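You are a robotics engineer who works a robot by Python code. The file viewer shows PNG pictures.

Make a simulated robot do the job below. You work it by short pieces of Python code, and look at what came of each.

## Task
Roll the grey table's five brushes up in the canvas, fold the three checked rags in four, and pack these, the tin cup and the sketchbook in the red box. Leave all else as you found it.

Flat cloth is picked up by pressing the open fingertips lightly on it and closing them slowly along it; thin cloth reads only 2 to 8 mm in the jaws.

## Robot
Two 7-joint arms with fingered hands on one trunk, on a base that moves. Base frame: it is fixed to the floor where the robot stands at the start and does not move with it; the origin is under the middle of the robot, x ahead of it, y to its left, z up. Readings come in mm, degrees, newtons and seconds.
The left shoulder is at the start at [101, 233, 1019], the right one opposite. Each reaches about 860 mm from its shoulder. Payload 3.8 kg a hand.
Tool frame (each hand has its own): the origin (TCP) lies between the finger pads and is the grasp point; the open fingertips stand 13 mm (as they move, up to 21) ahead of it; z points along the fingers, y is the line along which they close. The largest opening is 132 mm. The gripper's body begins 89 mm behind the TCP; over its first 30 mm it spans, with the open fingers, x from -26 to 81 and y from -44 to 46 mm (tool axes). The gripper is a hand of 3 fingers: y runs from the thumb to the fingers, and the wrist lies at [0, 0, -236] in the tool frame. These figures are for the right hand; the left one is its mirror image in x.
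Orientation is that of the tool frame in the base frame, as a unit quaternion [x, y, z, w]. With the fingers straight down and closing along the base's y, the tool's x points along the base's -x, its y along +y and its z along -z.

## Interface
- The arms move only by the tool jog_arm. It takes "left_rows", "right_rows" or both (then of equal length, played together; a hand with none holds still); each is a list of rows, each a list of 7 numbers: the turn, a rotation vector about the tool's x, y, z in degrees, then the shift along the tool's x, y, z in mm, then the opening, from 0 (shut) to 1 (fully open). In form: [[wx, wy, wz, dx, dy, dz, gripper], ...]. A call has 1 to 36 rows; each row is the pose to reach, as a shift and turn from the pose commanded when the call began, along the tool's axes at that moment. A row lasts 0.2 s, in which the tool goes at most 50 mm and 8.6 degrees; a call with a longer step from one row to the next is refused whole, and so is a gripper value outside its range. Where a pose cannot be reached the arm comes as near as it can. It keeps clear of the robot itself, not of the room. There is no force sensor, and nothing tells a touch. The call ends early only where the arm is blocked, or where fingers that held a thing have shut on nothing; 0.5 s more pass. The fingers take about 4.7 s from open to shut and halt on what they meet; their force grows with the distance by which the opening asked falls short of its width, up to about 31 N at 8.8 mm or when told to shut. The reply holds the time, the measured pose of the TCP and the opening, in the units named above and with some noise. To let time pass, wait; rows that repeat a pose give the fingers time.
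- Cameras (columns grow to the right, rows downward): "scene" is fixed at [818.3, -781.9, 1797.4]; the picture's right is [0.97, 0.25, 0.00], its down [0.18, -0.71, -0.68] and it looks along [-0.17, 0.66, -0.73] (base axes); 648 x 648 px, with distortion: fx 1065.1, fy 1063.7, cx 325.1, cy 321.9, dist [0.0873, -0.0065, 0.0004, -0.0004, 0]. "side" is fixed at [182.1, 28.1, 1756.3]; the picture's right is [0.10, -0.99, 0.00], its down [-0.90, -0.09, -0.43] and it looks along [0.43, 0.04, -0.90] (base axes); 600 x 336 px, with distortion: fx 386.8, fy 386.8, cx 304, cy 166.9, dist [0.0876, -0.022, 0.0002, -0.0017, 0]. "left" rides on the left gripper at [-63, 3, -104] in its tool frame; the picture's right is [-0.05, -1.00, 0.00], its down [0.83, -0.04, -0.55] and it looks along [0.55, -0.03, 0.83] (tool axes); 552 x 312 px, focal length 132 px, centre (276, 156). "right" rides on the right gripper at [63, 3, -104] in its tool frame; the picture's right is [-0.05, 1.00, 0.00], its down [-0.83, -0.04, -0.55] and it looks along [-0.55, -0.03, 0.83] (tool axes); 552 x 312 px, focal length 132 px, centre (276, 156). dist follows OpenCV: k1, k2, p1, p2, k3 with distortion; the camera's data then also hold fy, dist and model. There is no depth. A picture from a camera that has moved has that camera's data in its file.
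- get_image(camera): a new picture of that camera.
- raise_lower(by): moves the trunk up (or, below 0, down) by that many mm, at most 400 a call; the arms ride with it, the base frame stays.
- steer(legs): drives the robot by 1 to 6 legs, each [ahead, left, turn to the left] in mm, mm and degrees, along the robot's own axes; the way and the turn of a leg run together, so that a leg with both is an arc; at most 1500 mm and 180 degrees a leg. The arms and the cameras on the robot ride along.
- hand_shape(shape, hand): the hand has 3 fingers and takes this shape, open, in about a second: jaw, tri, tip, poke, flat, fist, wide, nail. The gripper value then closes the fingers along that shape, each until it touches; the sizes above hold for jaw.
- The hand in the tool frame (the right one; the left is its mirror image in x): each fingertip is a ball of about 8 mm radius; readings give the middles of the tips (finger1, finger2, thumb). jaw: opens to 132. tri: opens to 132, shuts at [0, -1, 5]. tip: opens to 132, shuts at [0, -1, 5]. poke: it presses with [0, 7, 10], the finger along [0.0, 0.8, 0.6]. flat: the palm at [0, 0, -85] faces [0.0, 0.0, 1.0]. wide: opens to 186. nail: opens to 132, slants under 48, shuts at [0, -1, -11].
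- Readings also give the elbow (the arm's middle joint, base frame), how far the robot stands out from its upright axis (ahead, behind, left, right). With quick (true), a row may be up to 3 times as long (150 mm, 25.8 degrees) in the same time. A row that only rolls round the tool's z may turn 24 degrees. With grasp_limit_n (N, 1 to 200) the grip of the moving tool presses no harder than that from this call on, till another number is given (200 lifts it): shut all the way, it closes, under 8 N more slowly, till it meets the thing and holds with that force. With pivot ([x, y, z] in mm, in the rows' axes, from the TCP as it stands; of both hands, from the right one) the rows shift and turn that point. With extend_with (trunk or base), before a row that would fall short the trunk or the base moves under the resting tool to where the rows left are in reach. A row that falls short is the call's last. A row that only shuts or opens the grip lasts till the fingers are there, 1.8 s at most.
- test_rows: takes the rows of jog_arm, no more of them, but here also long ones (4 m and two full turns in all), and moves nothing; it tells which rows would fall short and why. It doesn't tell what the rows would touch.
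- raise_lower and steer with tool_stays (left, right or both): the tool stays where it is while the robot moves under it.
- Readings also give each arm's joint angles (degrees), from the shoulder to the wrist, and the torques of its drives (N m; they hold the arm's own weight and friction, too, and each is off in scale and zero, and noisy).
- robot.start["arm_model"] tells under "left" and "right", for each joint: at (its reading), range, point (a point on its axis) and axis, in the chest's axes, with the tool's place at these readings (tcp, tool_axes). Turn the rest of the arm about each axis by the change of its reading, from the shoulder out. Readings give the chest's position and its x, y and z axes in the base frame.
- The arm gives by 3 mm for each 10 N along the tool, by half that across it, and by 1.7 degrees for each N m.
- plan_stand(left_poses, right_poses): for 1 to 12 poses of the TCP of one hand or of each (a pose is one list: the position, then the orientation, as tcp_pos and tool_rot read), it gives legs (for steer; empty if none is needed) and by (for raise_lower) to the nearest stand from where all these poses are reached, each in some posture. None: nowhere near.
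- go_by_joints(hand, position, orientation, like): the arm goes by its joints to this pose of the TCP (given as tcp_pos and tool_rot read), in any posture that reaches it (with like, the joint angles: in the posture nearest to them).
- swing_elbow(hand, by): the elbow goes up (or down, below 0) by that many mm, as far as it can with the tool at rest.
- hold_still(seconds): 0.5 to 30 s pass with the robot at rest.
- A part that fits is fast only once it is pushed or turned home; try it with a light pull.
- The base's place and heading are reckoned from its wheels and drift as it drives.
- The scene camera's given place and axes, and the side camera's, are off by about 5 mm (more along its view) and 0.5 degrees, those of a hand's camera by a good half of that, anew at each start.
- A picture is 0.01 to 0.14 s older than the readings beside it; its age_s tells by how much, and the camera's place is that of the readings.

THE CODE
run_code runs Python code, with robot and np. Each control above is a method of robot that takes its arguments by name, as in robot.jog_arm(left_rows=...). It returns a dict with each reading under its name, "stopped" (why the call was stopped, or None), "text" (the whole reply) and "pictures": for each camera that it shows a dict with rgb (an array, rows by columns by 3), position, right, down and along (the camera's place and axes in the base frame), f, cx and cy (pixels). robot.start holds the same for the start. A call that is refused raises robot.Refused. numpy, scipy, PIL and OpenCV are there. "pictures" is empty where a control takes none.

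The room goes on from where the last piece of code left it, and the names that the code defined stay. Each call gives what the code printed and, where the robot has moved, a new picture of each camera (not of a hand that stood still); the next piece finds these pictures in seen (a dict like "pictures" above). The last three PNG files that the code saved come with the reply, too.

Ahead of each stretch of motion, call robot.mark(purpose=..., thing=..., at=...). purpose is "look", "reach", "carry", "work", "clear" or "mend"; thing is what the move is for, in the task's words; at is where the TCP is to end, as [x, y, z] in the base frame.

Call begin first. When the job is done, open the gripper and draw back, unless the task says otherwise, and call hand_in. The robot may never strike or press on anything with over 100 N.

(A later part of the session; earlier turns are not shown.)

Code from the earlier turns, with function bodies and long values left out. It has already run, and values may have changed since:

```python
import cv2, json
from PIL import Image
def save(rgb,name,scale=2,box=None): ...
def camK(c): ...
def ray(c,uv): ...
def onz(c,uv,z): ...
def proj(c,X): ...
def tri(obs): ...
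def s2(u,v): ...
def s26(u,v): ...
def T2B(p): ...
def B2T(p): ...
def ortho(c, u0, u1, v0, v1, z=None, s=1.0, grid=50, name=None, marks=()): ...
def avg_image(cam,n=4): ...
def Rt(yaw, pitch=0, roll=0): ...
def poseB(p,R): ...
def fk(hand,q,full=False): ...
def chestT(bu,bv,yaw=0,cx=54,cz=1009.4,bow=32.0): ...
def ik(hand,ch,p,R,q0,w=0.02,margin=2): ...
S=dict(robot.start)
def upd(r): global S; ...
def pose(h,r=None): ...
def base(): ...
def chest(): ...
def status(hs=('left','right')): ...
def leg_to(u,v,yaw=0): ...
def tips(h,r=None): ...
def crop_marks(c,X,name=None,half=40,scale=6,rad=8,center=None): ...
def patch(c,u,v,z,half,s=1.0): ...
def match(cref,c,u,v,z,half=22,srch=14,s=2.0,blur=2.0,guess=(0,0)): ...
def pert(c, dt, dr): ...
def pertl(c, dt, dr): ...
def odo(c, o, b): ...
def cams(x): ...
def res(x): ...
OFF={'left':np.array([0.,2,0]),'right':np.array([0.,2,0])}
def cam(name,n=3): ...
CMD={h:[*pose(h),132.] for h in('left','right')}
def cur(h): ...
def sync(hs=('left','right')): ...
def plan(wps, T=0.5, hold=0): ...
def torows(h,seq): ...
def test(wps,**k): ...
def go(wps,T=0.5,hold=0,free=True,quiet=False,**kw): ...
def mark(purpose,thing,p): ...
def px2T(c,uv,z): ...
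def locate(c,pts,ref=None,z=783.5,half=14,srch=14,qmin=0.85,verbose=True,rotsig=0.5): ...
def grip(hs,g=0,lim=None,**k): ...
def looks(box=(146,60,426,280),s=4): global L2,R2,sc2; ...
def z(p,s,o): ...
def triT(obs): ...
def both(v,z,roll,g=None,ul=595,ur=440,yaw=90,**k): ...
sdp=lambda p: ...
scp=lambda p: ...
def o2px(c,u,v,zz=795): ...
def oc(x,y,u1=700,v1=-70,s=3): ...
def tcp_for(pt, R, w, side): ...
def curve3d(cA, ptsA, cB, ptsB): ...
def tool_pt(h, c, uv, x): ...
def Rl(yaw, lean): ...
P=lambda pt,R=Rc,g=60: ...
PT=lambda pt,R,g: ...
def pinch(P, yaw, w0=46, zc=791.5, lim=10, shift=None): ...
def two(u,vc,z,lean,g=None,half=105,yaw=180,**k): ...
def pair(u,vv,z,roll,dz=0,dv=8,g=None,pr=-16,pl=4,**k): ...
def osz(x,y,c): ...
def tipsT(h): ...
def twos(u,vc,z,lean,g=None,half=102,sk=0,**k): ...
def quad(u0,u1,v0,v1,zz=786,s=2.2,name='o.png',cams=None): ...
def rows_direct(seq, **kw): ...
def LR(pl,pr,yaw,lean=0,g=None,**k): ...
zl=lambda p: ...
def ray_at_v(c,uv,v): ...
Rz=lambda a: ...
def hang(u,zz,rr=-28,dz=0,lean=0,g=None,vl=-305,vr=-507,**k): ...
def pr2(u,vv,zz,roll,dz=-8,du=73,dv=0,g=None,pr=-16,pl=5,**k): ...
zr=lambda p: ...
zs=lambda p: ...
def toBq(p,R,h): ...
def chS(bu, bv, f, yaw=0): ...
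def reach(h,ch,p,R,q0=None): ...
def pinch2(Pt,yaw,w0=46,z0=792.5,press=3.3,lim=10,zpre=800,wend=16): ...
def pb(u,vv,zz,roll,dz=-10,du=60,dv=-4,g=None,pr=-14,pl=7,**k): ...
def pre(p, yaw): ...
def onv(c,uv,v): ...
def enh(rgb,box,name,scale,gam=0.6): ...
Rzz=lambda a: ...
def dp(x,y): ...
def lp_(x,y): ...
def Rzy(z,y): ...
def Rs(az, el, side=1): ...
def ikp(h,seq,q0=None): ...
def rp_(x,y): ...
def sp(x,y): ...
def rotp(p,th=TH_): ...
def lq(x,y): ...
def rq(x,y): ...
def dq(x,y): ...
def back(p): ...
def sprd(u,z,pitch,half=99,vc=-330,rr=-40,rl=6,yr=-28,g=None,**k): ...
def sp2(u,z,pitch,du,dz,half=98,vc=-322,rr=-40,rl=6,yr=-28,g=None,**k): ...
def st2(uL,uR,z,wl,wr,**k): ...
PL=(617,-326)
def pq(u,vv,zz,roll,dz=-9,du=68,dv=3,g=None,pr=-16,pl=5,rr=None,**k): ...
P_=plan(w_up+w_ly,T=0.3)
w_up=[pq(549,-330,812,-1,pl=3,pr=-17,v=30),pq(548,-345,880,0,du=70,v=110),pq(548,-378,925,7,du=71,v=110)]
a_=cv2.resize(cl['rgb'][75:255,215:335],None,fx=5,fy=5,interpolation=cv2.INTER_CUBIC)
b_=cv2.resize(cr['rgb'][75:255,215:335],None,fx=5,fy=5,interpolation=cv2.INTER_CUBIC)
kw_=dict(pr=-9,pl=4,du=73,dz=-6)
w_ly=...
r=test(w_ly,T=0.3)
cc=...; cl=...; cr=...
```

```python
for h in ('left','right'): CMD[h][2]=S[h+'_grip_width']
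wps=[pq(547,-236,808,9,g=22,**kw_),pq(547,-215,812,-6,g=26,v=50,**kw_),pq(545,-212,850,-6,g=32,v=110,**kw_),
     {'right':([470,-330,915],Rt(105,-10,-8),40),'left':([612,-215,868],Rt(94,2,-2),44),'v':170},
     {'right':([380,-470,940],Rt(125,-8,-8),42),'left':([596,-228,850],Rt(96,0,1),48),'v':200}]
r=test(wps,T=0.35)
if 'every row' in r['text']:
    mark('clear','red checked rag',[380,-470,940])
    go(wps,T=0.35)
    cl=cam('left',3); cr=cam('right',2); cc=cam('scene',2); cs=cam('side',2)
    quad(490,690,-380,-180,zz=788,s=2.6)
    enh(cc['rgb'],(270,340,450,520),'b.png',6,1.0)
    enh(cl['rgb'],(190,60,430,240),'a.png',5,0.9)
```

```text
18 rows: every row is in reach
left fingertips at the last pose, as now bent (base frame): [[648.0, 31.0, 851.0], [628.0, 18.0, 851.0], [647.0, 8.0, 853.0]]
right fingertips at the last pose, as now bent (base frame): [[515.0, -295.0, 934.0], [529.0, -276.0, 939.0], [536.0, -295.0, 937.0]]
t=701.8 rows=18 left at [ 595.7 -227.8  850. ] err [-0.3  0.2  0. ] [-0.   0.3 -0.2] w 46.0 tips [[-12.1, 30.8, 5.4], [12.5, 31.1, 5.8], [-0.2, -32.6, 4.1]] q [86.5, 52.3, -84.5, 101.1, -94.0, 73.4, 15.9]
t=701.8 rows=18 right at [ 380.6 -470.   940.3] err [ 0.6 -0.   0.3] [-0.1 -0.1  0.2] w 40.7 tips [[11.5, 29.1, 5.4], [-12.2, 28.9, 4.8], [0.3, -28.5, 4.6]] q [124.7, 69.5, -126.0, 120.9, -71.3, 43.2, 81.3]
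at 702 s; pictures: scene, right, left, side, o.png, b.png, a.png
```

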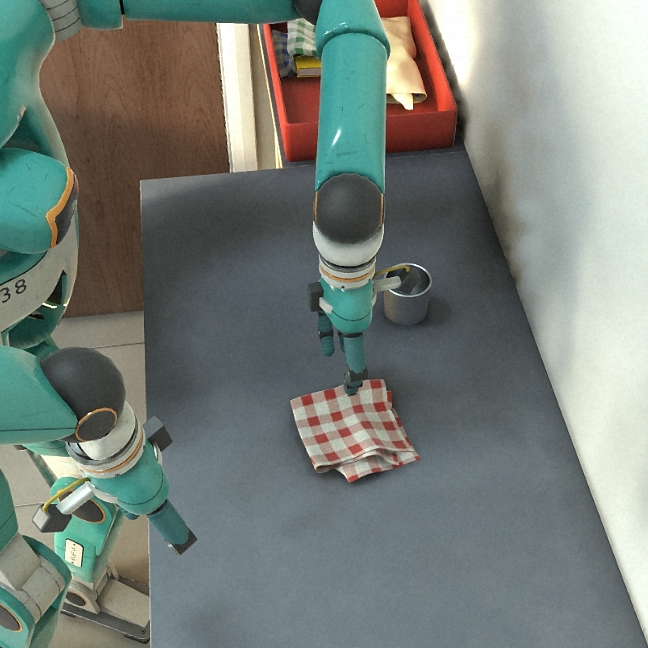

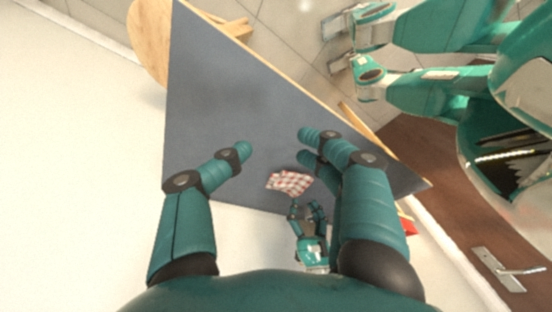

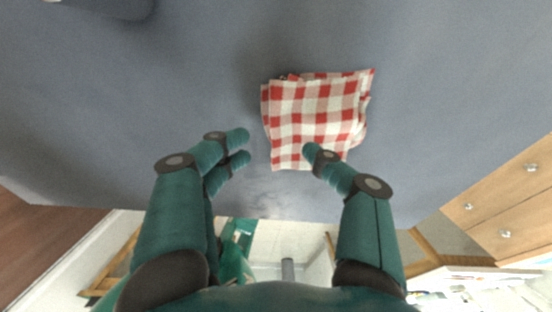

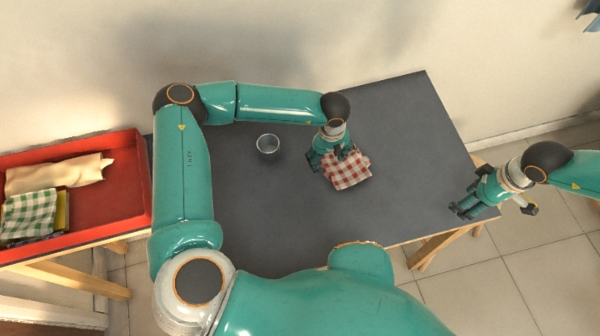

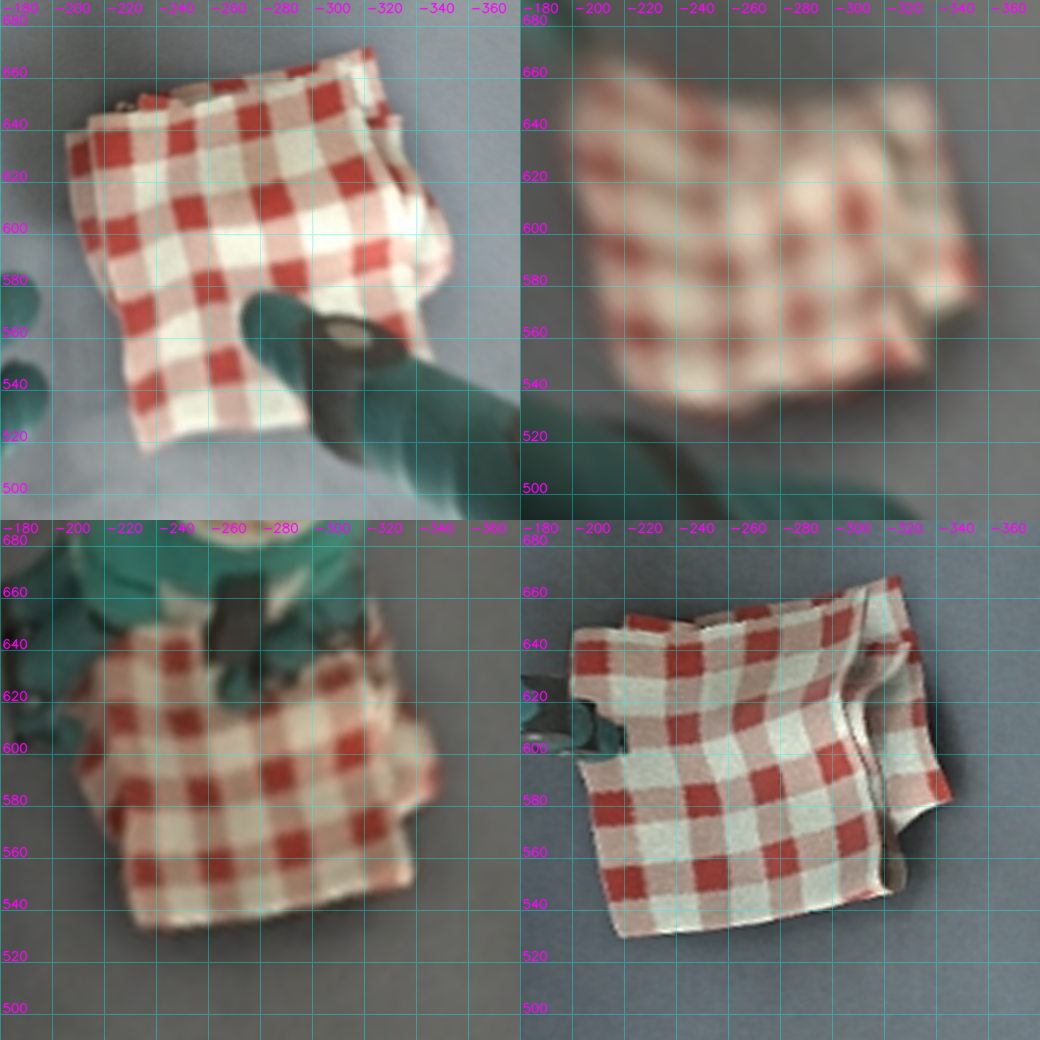

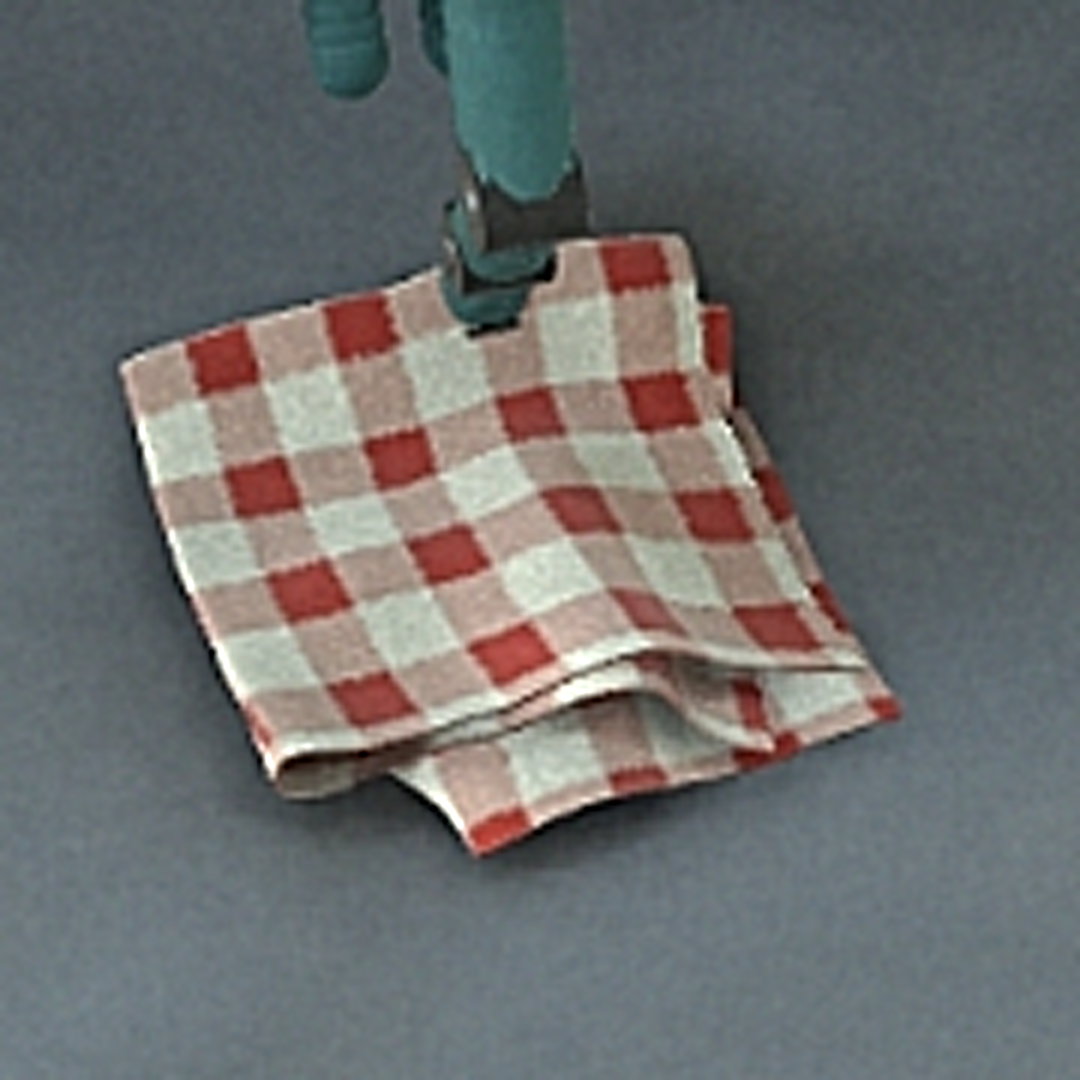

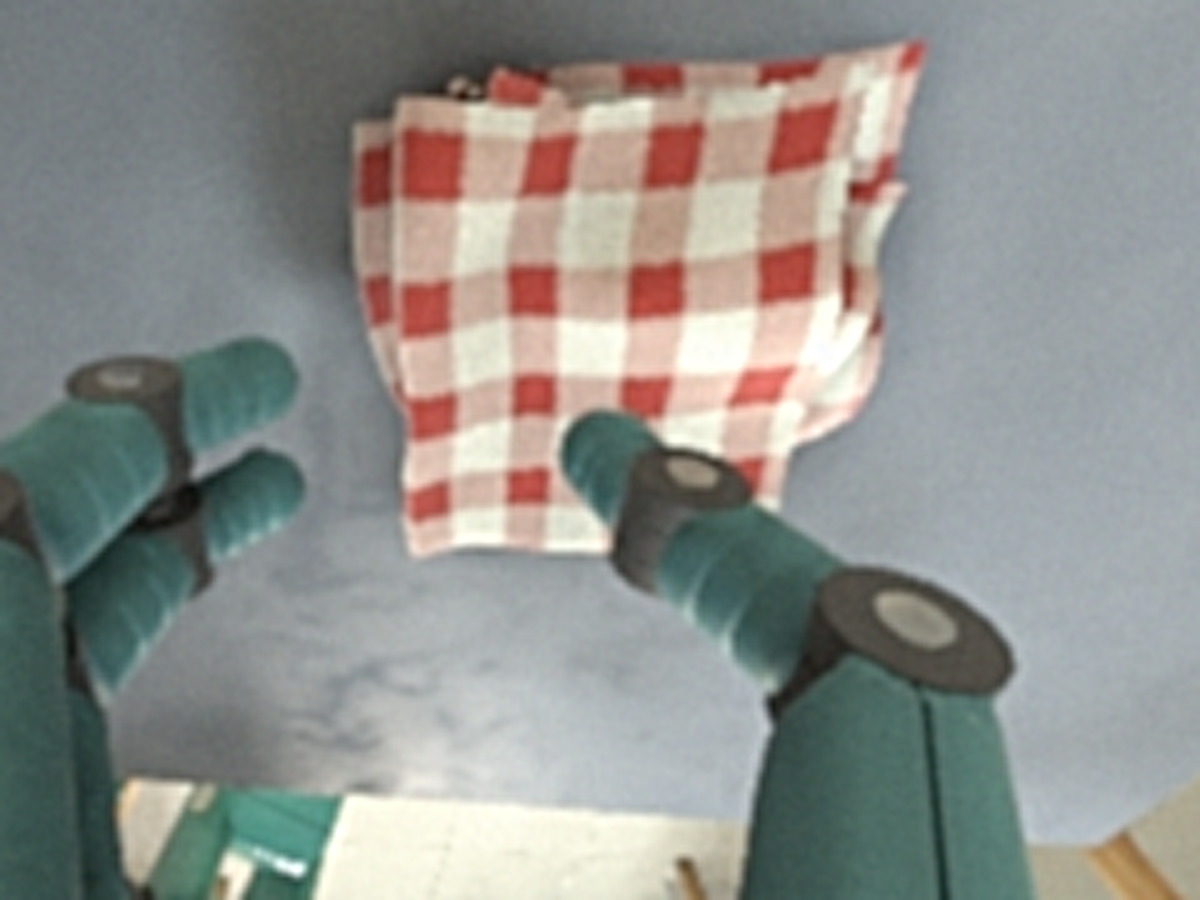

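```python
PL=(592,-230); YW_=98
mark('reach','red checked rag',[*PL,792.6])
go([{'left':([*PL,815],Rl(YW_,2.5),49),'v':100},{'left':([*PL,801],Rl(YW_,2.5),49),'v':60},{'left':([*PL,792.6],Rl(YW_,2.5),49),'t':0.35}],T=0.2,free=False)
go([{'left':([PL[0],PL[1]-1,792.2],Rl(YW_,0.5),18),'gv':22}],T=0.0,free=False)
grip('left',0,12)
cl=cam('left',2); cc=cam('scene',2); cs=cam('side',2)
enh(cl['rgb'],(190,50,430,240),'a.png',5,0.9)
enh(cc['rgb'],(270,340,450,520),'b.png',6,1.0)
```

```text
t=703.1 rows=6 left at [ 592.5 -230.3  795.1] err [ 0.5 -0.3  2.5] [-0.1 -0.   0.2] w 48.1 tips [[-11.4, 32.0, 6.0], [12.6, 33.0, 4.3], [-0.2, -32.6, 4.1]] q [81.2, 49.4, -86.5, 98.7, -100.6, 67.9, 19.2]
t=705.1 rows=7 left at [ 592.1 -231.1  793.6] err [ 0.1 -0.1  1.4] [-0.1  0.   0.2] w 12.0 tips [[-11.4, 11.8, 3.5], [11.4, 10.9, 4.1], [-0.3, -10.8, 1.9]] q [81.8, 48.0, -86.9, 97.0, -99.5, 69.6, 18.9]
t=706.0 rows=1 left at [ 592.2 -231.5  793.6] err [ 0.2 -0.5  1.4] [-0.2  0.   0.2] w 9.5 tips [[-11.7, 10.1, 4.4], [12.2, 9.5, 3.4], [-0.4, -8.4, 2.5]] q [81.8, 48.0, -86.9, 97.0, -99.5, 69.6, 18.9]
at 706 s; pictures: scene, left, side, a.png, b.png
```

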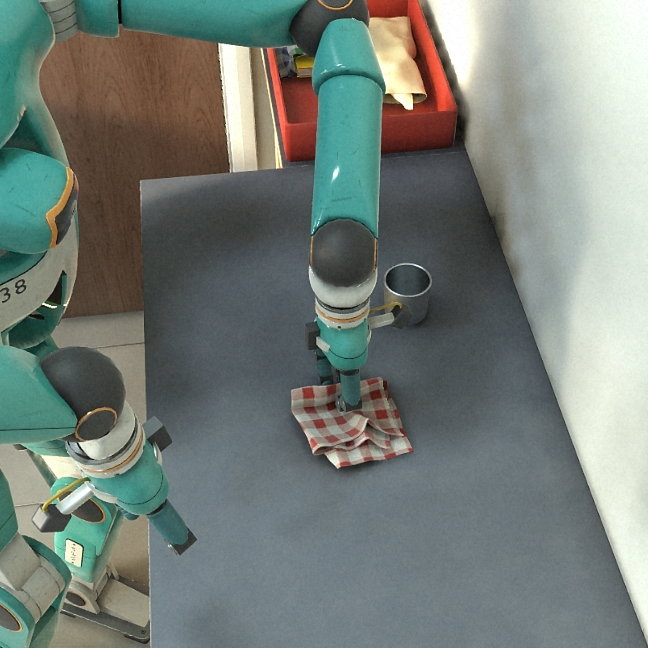

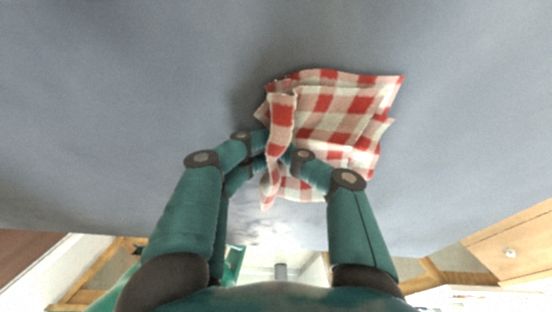

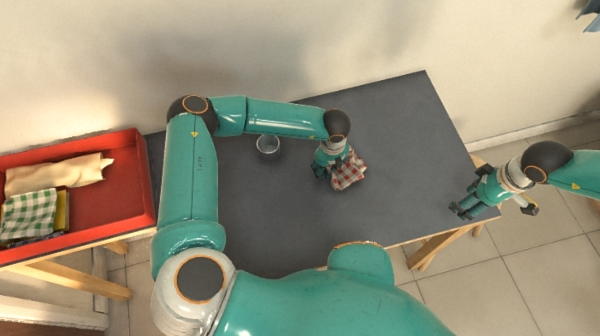

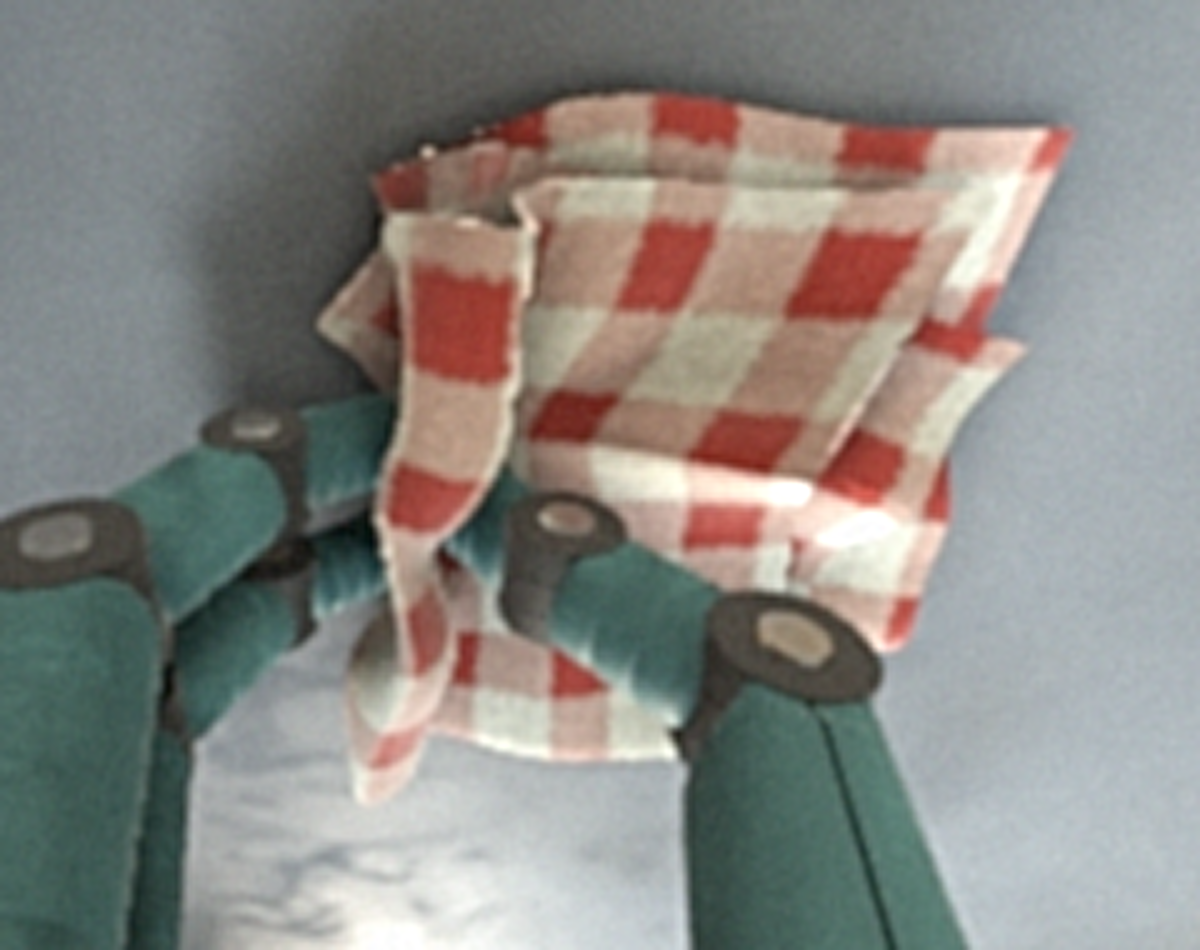

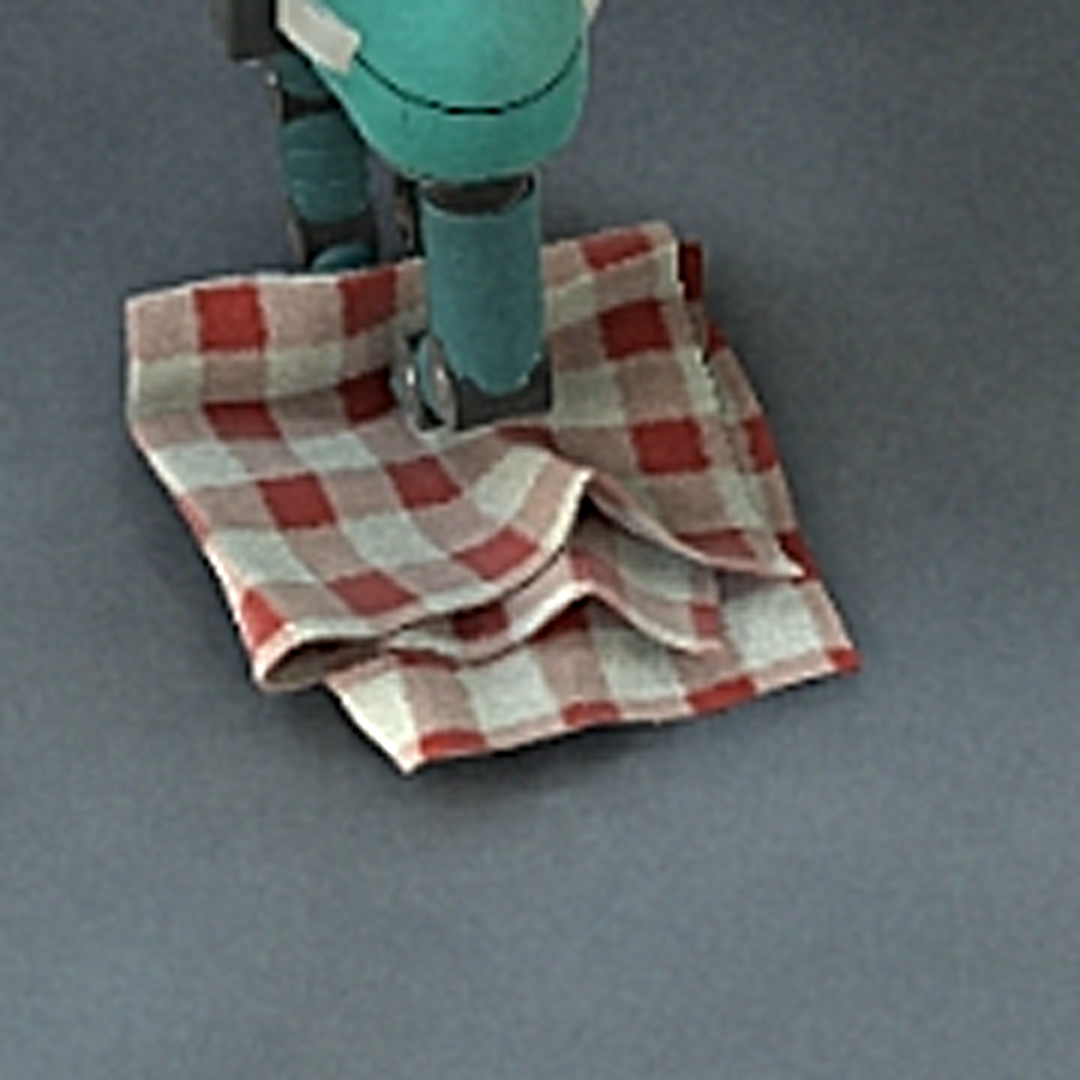

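```python
mark('carry','red checked rag',[660,425,806])
go([{'left':([592,-231,805],Rl(YW_,1),None),'v':30},{'left':([592,-238,870],Rl(97,1),None),'v':100},{'left':([595,-215,965],Rl(94,1),None),'v':140}],T=0.35)
cl=cam('left',1); cc=cam('scene',1); cs=cam('side',1); cr=cam('right',1)
enh(cl['rgb'],(200,50,360,240),'a.png',5,0.9)
enh(cc['rgb'],(270,250,430,420),'b.png',6,1.0)
enh(cs['rgb'],(290,110,400,200),'c.png',9,0.8)
```

```text
t=708.7 rows=11 left at [ 595.  -214.7  964.5] err [ 0.   0.3 -0.5] [ 0.1 -0.   0.2] w 7.2 tips [[-11.7, 10.1, 4.4], [12.2, 9.4, 3.9], [-0.4, -8.4, 2.5]] q [95.4, 59.5, -78.1, 106.5, -83.6, 83.2, 13.9]
at 709 s; pictures: scene, left, side, a.png, b.png, c.png
```

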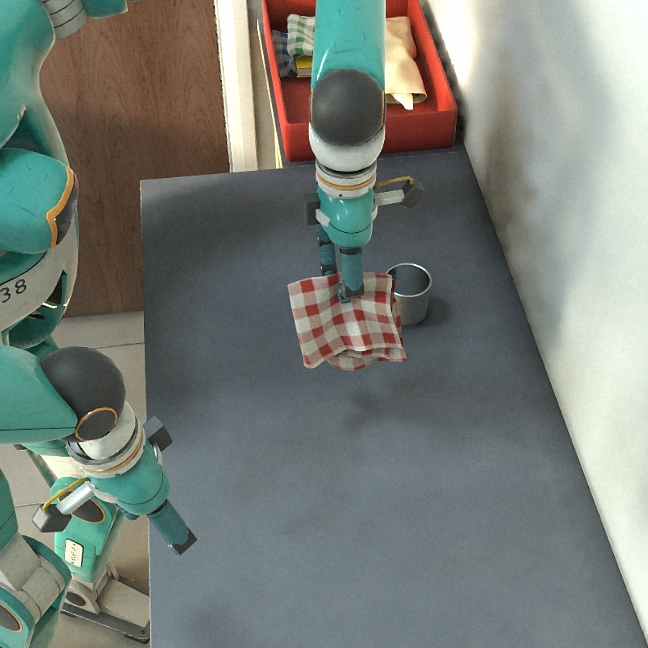

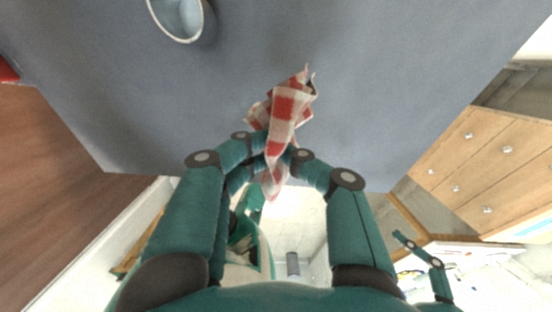

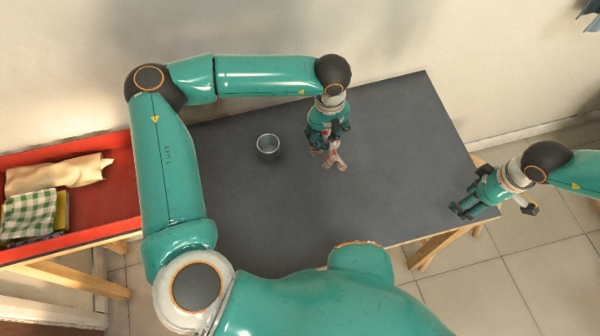

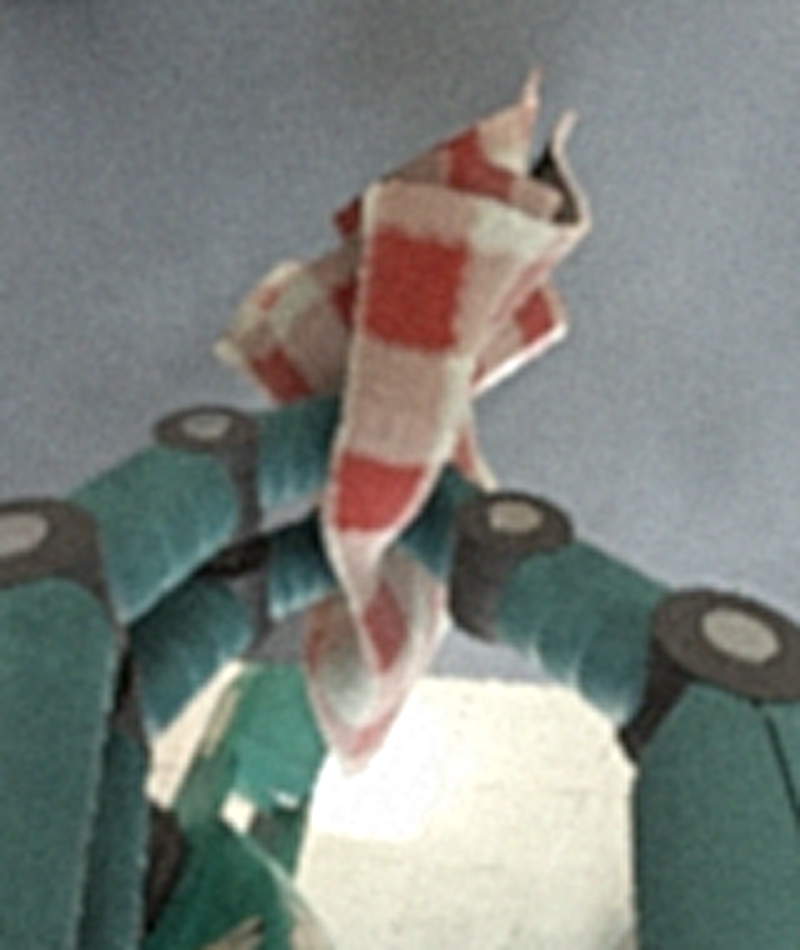

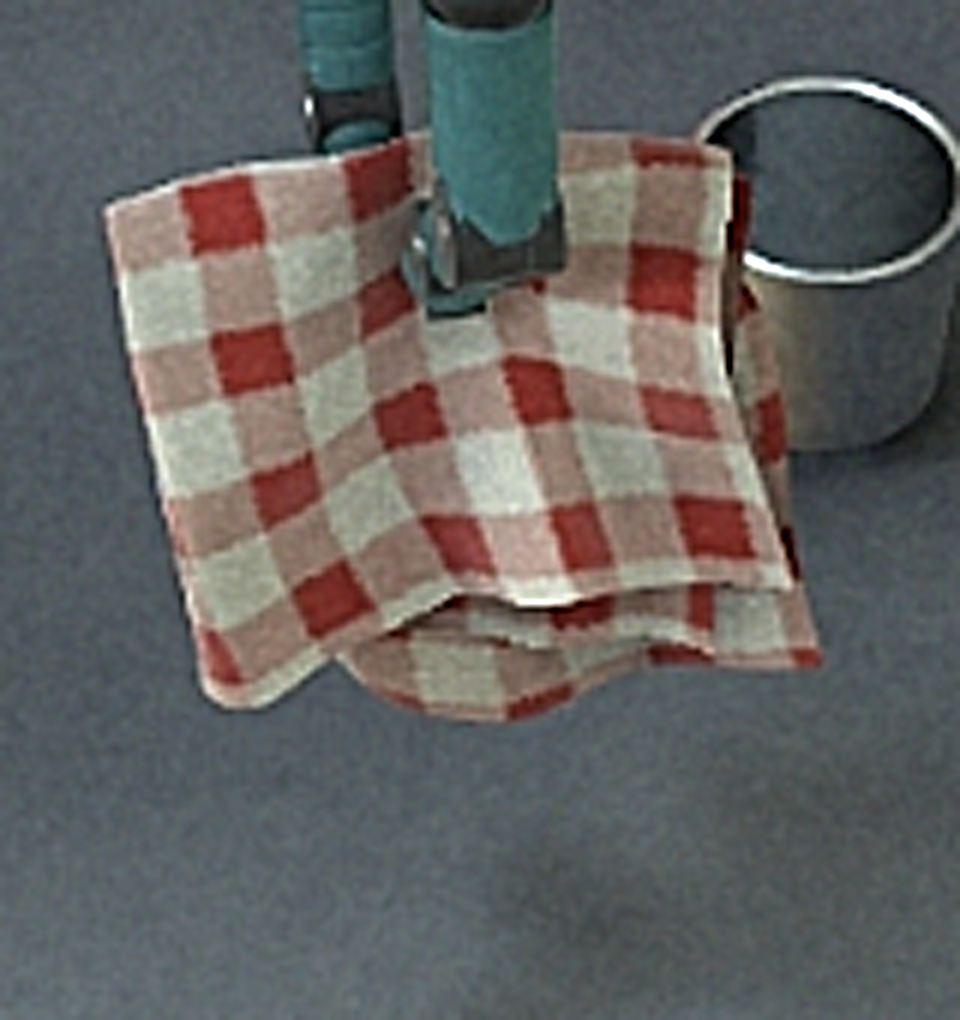

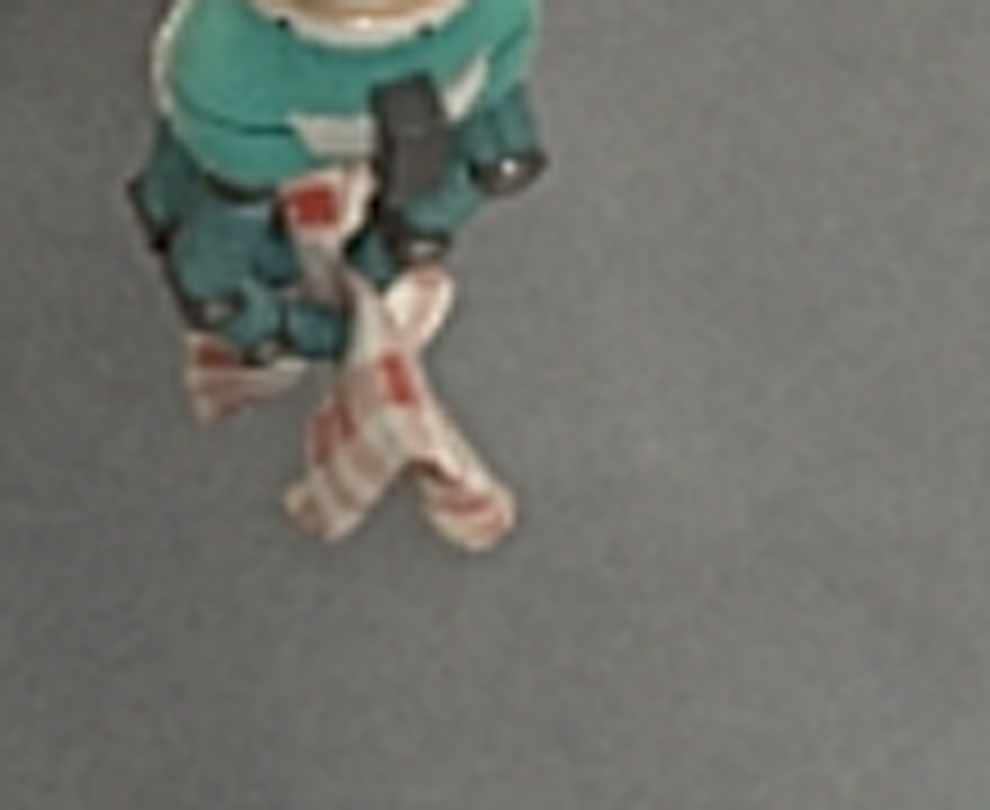

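```python
cl=cam('left',3); cc=cam('scene',3); cs=cam('side',4); cr=cam('right',4)
enh(cl['rgb'],(220,50,340,170),'a.png',9,0.8)
enh(cs['rgb'],(300,120,360,180),'c.png',16,0.8)
x_=proj(cr,T2B(np.array([[595,-215,925.]])))[0];print(x_)
bx=(int(x_[0])-35,int(x_[1])-30,int(x_[0])+35,int(x_[1])+30);print(bx)
enh(cr['rgb'],bx,'b.png',14,0.8)
def lq(x,y): return (200+x/5-.5,50+y/5-.5)
def dq(x,y): return (290+x/9-.5,110+y/9-.5)
def sq(x,y): return (270+x/6-.5,250+y/6-.5)
T_=np.array([595,-214.7,964.5])
for nm_,o in (('flap',[(cl,lq(218,350)),(cs,dq(205,420))]),('flap2',[(cl,lq(218,350)),(cs,dq(188,345))]),('flap3',[(cl,lq(285,262)),(cs,dq(205,420))]),('A',[(cl,lq(533,68)),(cc,sq(822,665))]),('C',[(cl,lq(572,112)),(cc,sq(792,588))]),('nearTop',[(cs,dq(480,545)),(cc,sq(235,708))])):
    p_,e=triT(o);print(nm_,np.round(p_-T_),e)
```

```text
[314.3 232. ]
(279, 201, 349, 261)
flap [  1.  38. -61.] [2.7, 2.7]
flap2 [ 11.  36. -37.] [0.9, 0.9]
flap3 [ 17.  29. -98.] [0.8, 0.8]
A [ 70. -31. -94.] [0.7, 0.7]
C [ 62. -36. -65.] [0.8, 0.8]
nearTop [-45. -31. -88.] [1.0, 1.0]
at 709 s; pictures: a.png, c.png, b.png
```

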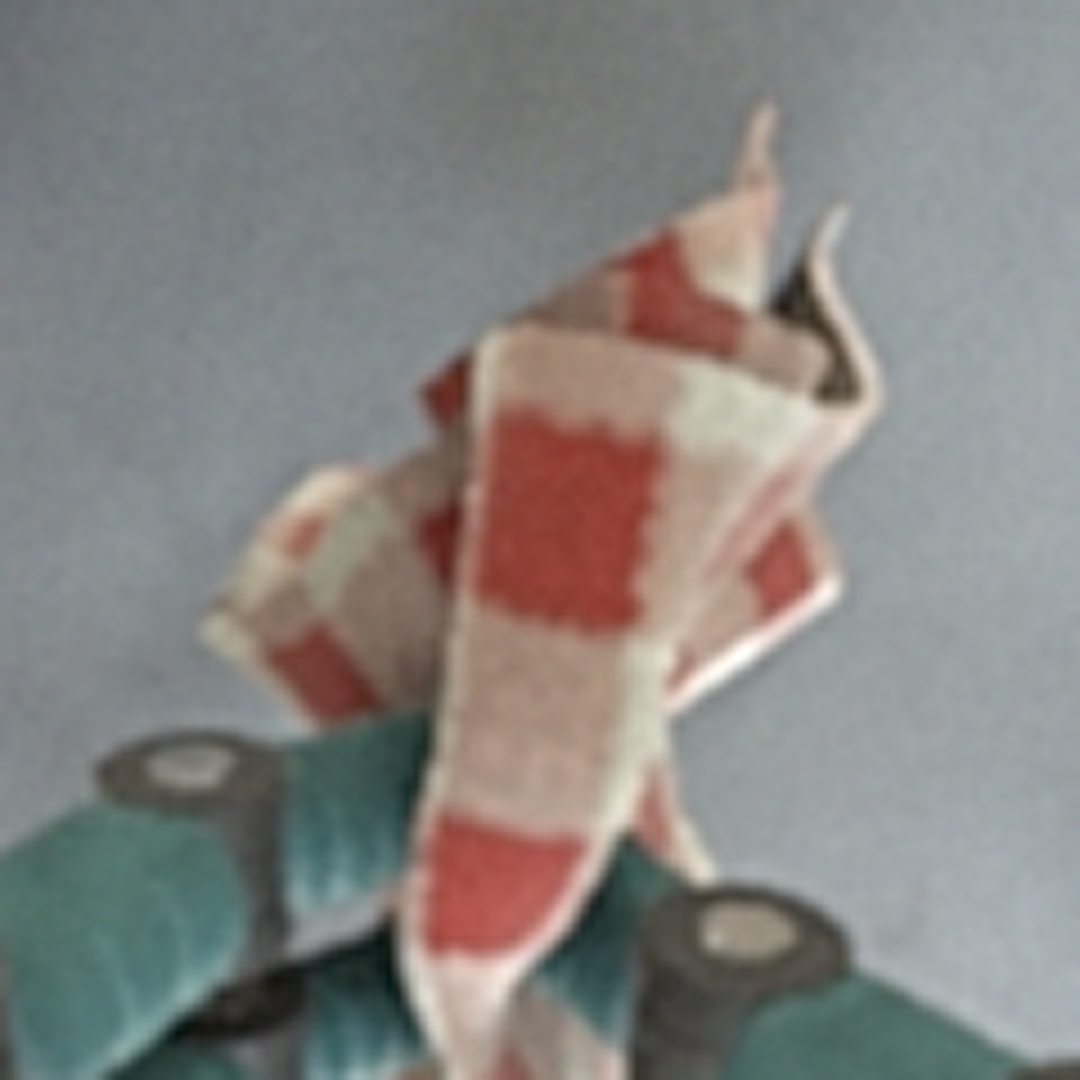

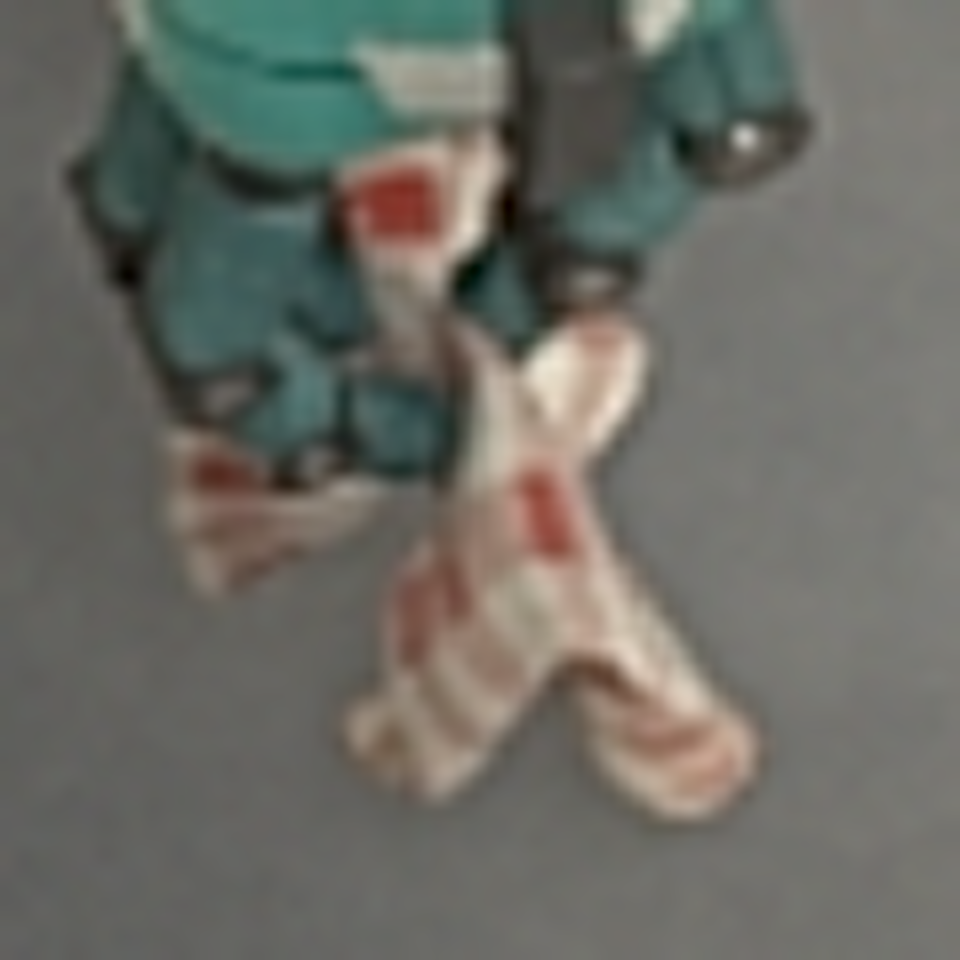

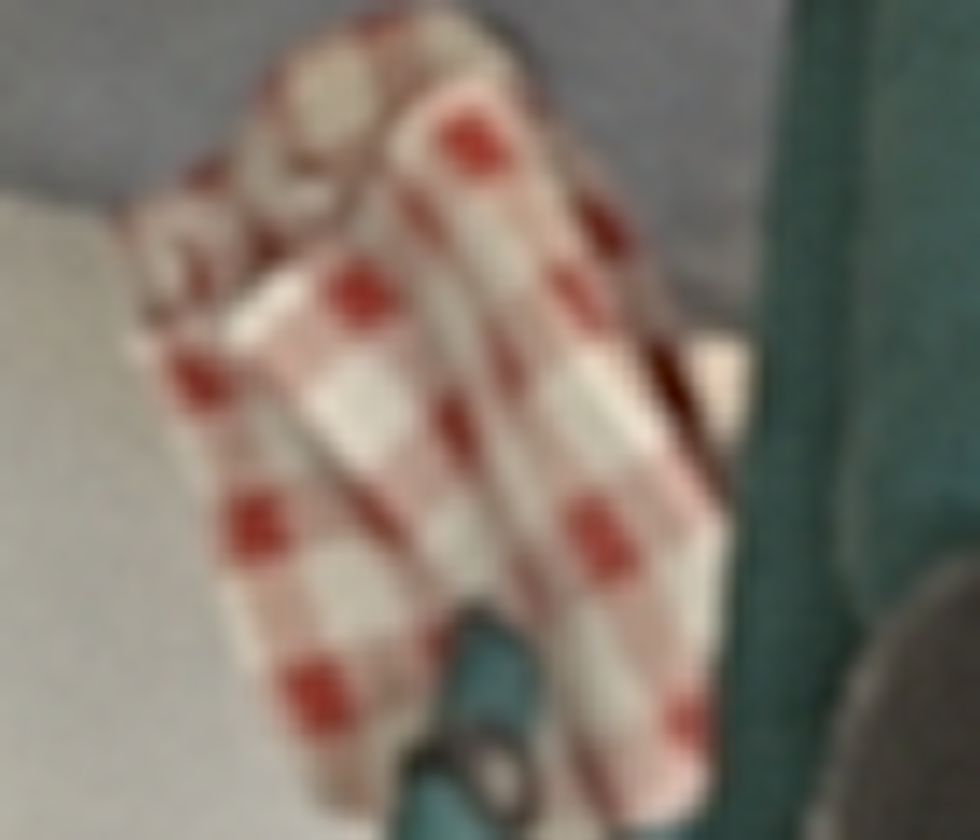

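```python
CH=chest()
for az,el,PLh in ((25,-20,[610,-310,975]),(35,-20,[600,-300,975]),(25,-35,[600,-300,975]),(40,-30,[590,-280,975])):
    Rr_=Rs(az,el,1); d_=np.array([np.cos(np.radians(az)),np.sin(np.radians(az)),0]); Pg=np.array(PLh)-41*d_+[0,0,-12]
    wps=[{'left':(PLh,Rl(90+az,1),None),'right':(Pg-65*Rr_[:,2],Rr_,42)},{'right':(Pg,Rr_,42)}]
    print(az,el); P_=plan(wps,T=0.5)
    ikp('right',[(p-OFF['right'],R) for p,R,g in P_['right'][::3]]+[(Pg,Rr_)])
```

```text
25 -20
right [ 384. -466.  941.] e 0.0 er 0.0 [ 124.   70. -126.  121.  -72.   42.   82.] elbow [ 117. -594. 1340.]
right [ 434. -424.  958.] e 0.0 er 0.0 [ 120.   73. -123.  127.  -88.   21.   98.] elbow [ 103. -605. 1322.]
right [ 492. -375.  977.] e 0.0 er 0.0 [  75.   72.  -78.  130. -139.   23.  133.] elbow [  80. -637. 1175.]
right [ 564. -331.  966.] e 0.0 er 0.0 [  61.   53.  -65.  119. -157.   25.  138.] elbow [ 129. -607. 1072.]
right [ 573. -327.  963.] e 0.0 er 0.0 [  62.   52.  -66.  117. -157.   25.  138.] elbow [ 138. -603. 1068.]
35 -20
right [ 384. -467.  941.] e 0.0 er 0.0 [ 124.   70. -126.  121.  -71.   42.   81.] elbow [ 117. -594. 1339.]
right [ 433. -426.  958.] e 0.0 er 0.0 [ 118.   74. -121.  124.  -74.   22.   80.] elbow [ 101. -608. 1317.]
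right [ 491. -379.  977.] e 0.0 er 0.0 [ 108.   70. -120.  123.  -73.   -7.   74.] elbow [ 123. -615. 1281.]
right [ 559. -329.  966.] e 0.0 er 0.0 [ 102.   55. -116.  114.  -67.  -22.   68.] elbow [ 198. -596. 1240.]
right [ 566. -324.  963.] e 0.0 er 0.0 [ 102.   53. -116.  112.  -66.  -22.   67.] elbow [ 207. -591. 1237.]
25 -35
right [ 385. -465.  942.] e 0.0 er 0.0 [ 125.   70. -126.  121.  -72.   42.   82.] elbow [ 119. -593. 1341.]
right [ 442. -410.  968.] e 0.0 er 0.0 [ 123.   69. -122.  126.  -88.   24.  103.] elbow [ 122. -595. 1335.]
right [ 514. -345.  989.] e 0.0 er 0.0 [  92.   65.  -89.  128. -134.   30.  142.] elbow [ 142. -622. 1223.]
right [ 563. -317.  963.] e 0.0 er 0.0 [  86.   54.  -85.  119. -143.   32.  146.] elbow [ 188. -605. 1175.]
right [ 563. -317.  963.] e 0.0 er 0.0 [  86.   54.  -85.  119. -143.   32.  146.] elbow [ 188. -605. 1175.]
40 -30
right [ 385. -465.  942.] e 0.0 er 0.0 [ 124.   70. -125.  121.  -71.   42.   81.] elbow [ 118. -594. 1340.]
right [ 442. -412.  965.] e 0.0 er 0.0 [ 118.   71. -119.  123.  -71.   24.   78.] elbow [ 113. -605. 1319.]
right [ 511. -347.  987.] e 0.0 er 0.0 [ 108.   65. -113.  120.  -73.    1.   76.] elbow [ 150. -608. 1279.]
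right [ 559. -306.  963.] e 0.0 er 0.0 [ 109.   51. -118.  113.  -65.  -11.   71.] elbow [ 220. -575. 1272.]
right [ 559. -306.  963.] e 0.0 er 0.0 [ 109.   51. -118.  113.  -65.  -11.   71.] elbow [ 220. -575. 1272.]
at 709 s; pictures: none, as the robot has not moved
```

```python
az=35; PLh=np.array([600,-295,975.]); Rr_=Rs(az,-18,1); d_=np.array([np.cos(np.radians(az)),np.sin(np.radians(az)),0]); Pg=PLh-41*d_+[0,0,-12]
wps=[{'left':(PLh,Rl(90+az,1),None),'right':(Pg-60*Rr_[:,2],Rr_,46)}]
r=test(wps+[{'right':(Pg,Rr_,42)}],T=0.5)
if 'every row' in r['text']:
    mark('mend','red checked rag',Pg)
    go(wps,T=0.6)
    cl=cam('left',1); cc=cam('scene',2); cs=cam('side',2); cr=cam('right',3)
    enh(cr['rgb'],(200,50,360,230),'a.png',6,0.7)
    enh(cc['rgb'],(260,290,430,450),'b.png',6,1.0)
    enh(cs['rgb'],(320,90,430,190),'c.png',9,0.8)
```

```text
11 rows: every row is in reach
left fingertips at the last pose, as now bent (base frame): [[670.0, -29.0, 976.0], [657.0, -49.0, 976.0], [678.0, -49.0, 979.0]]
right fingertips at the last pose, as now bent (base frame): [[621.0, -64.0, 950.0], [625.0, -58.0, 973.0], [671.0, -94.0, 962.0]]
t=712.1 rows=11 left at [ 600.1 -294.8  975.3] err [0.1 0.2 0.3] [-0.3 -0.  -0. ] w 6.8 tips [[-11.9, 9.2, 3.4], [12.2, 9.4, 3.9], [-0.4, -8.4, 2.5]] q [99.9, 46.2, -79.0, 90.4, -82.8, 85.0, 42.7]
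t=712.1 rows=11 right at [ 520.5 -351.5  981.8] err [ 0.9 -0.3  0.3] [0.2 0.2 0. ] w 45.2 tips [[11.8, 31.6, 4.4], [-11.8, 30.5, 5.1], [-0.5, -32.2, 3.7]] q [104.6, 62.2, -121.3, 120.0, -76.2, -25.4, 74.2]
at 713 s; pictures: scene, right, left, side, a.png, b.png, c.png
```

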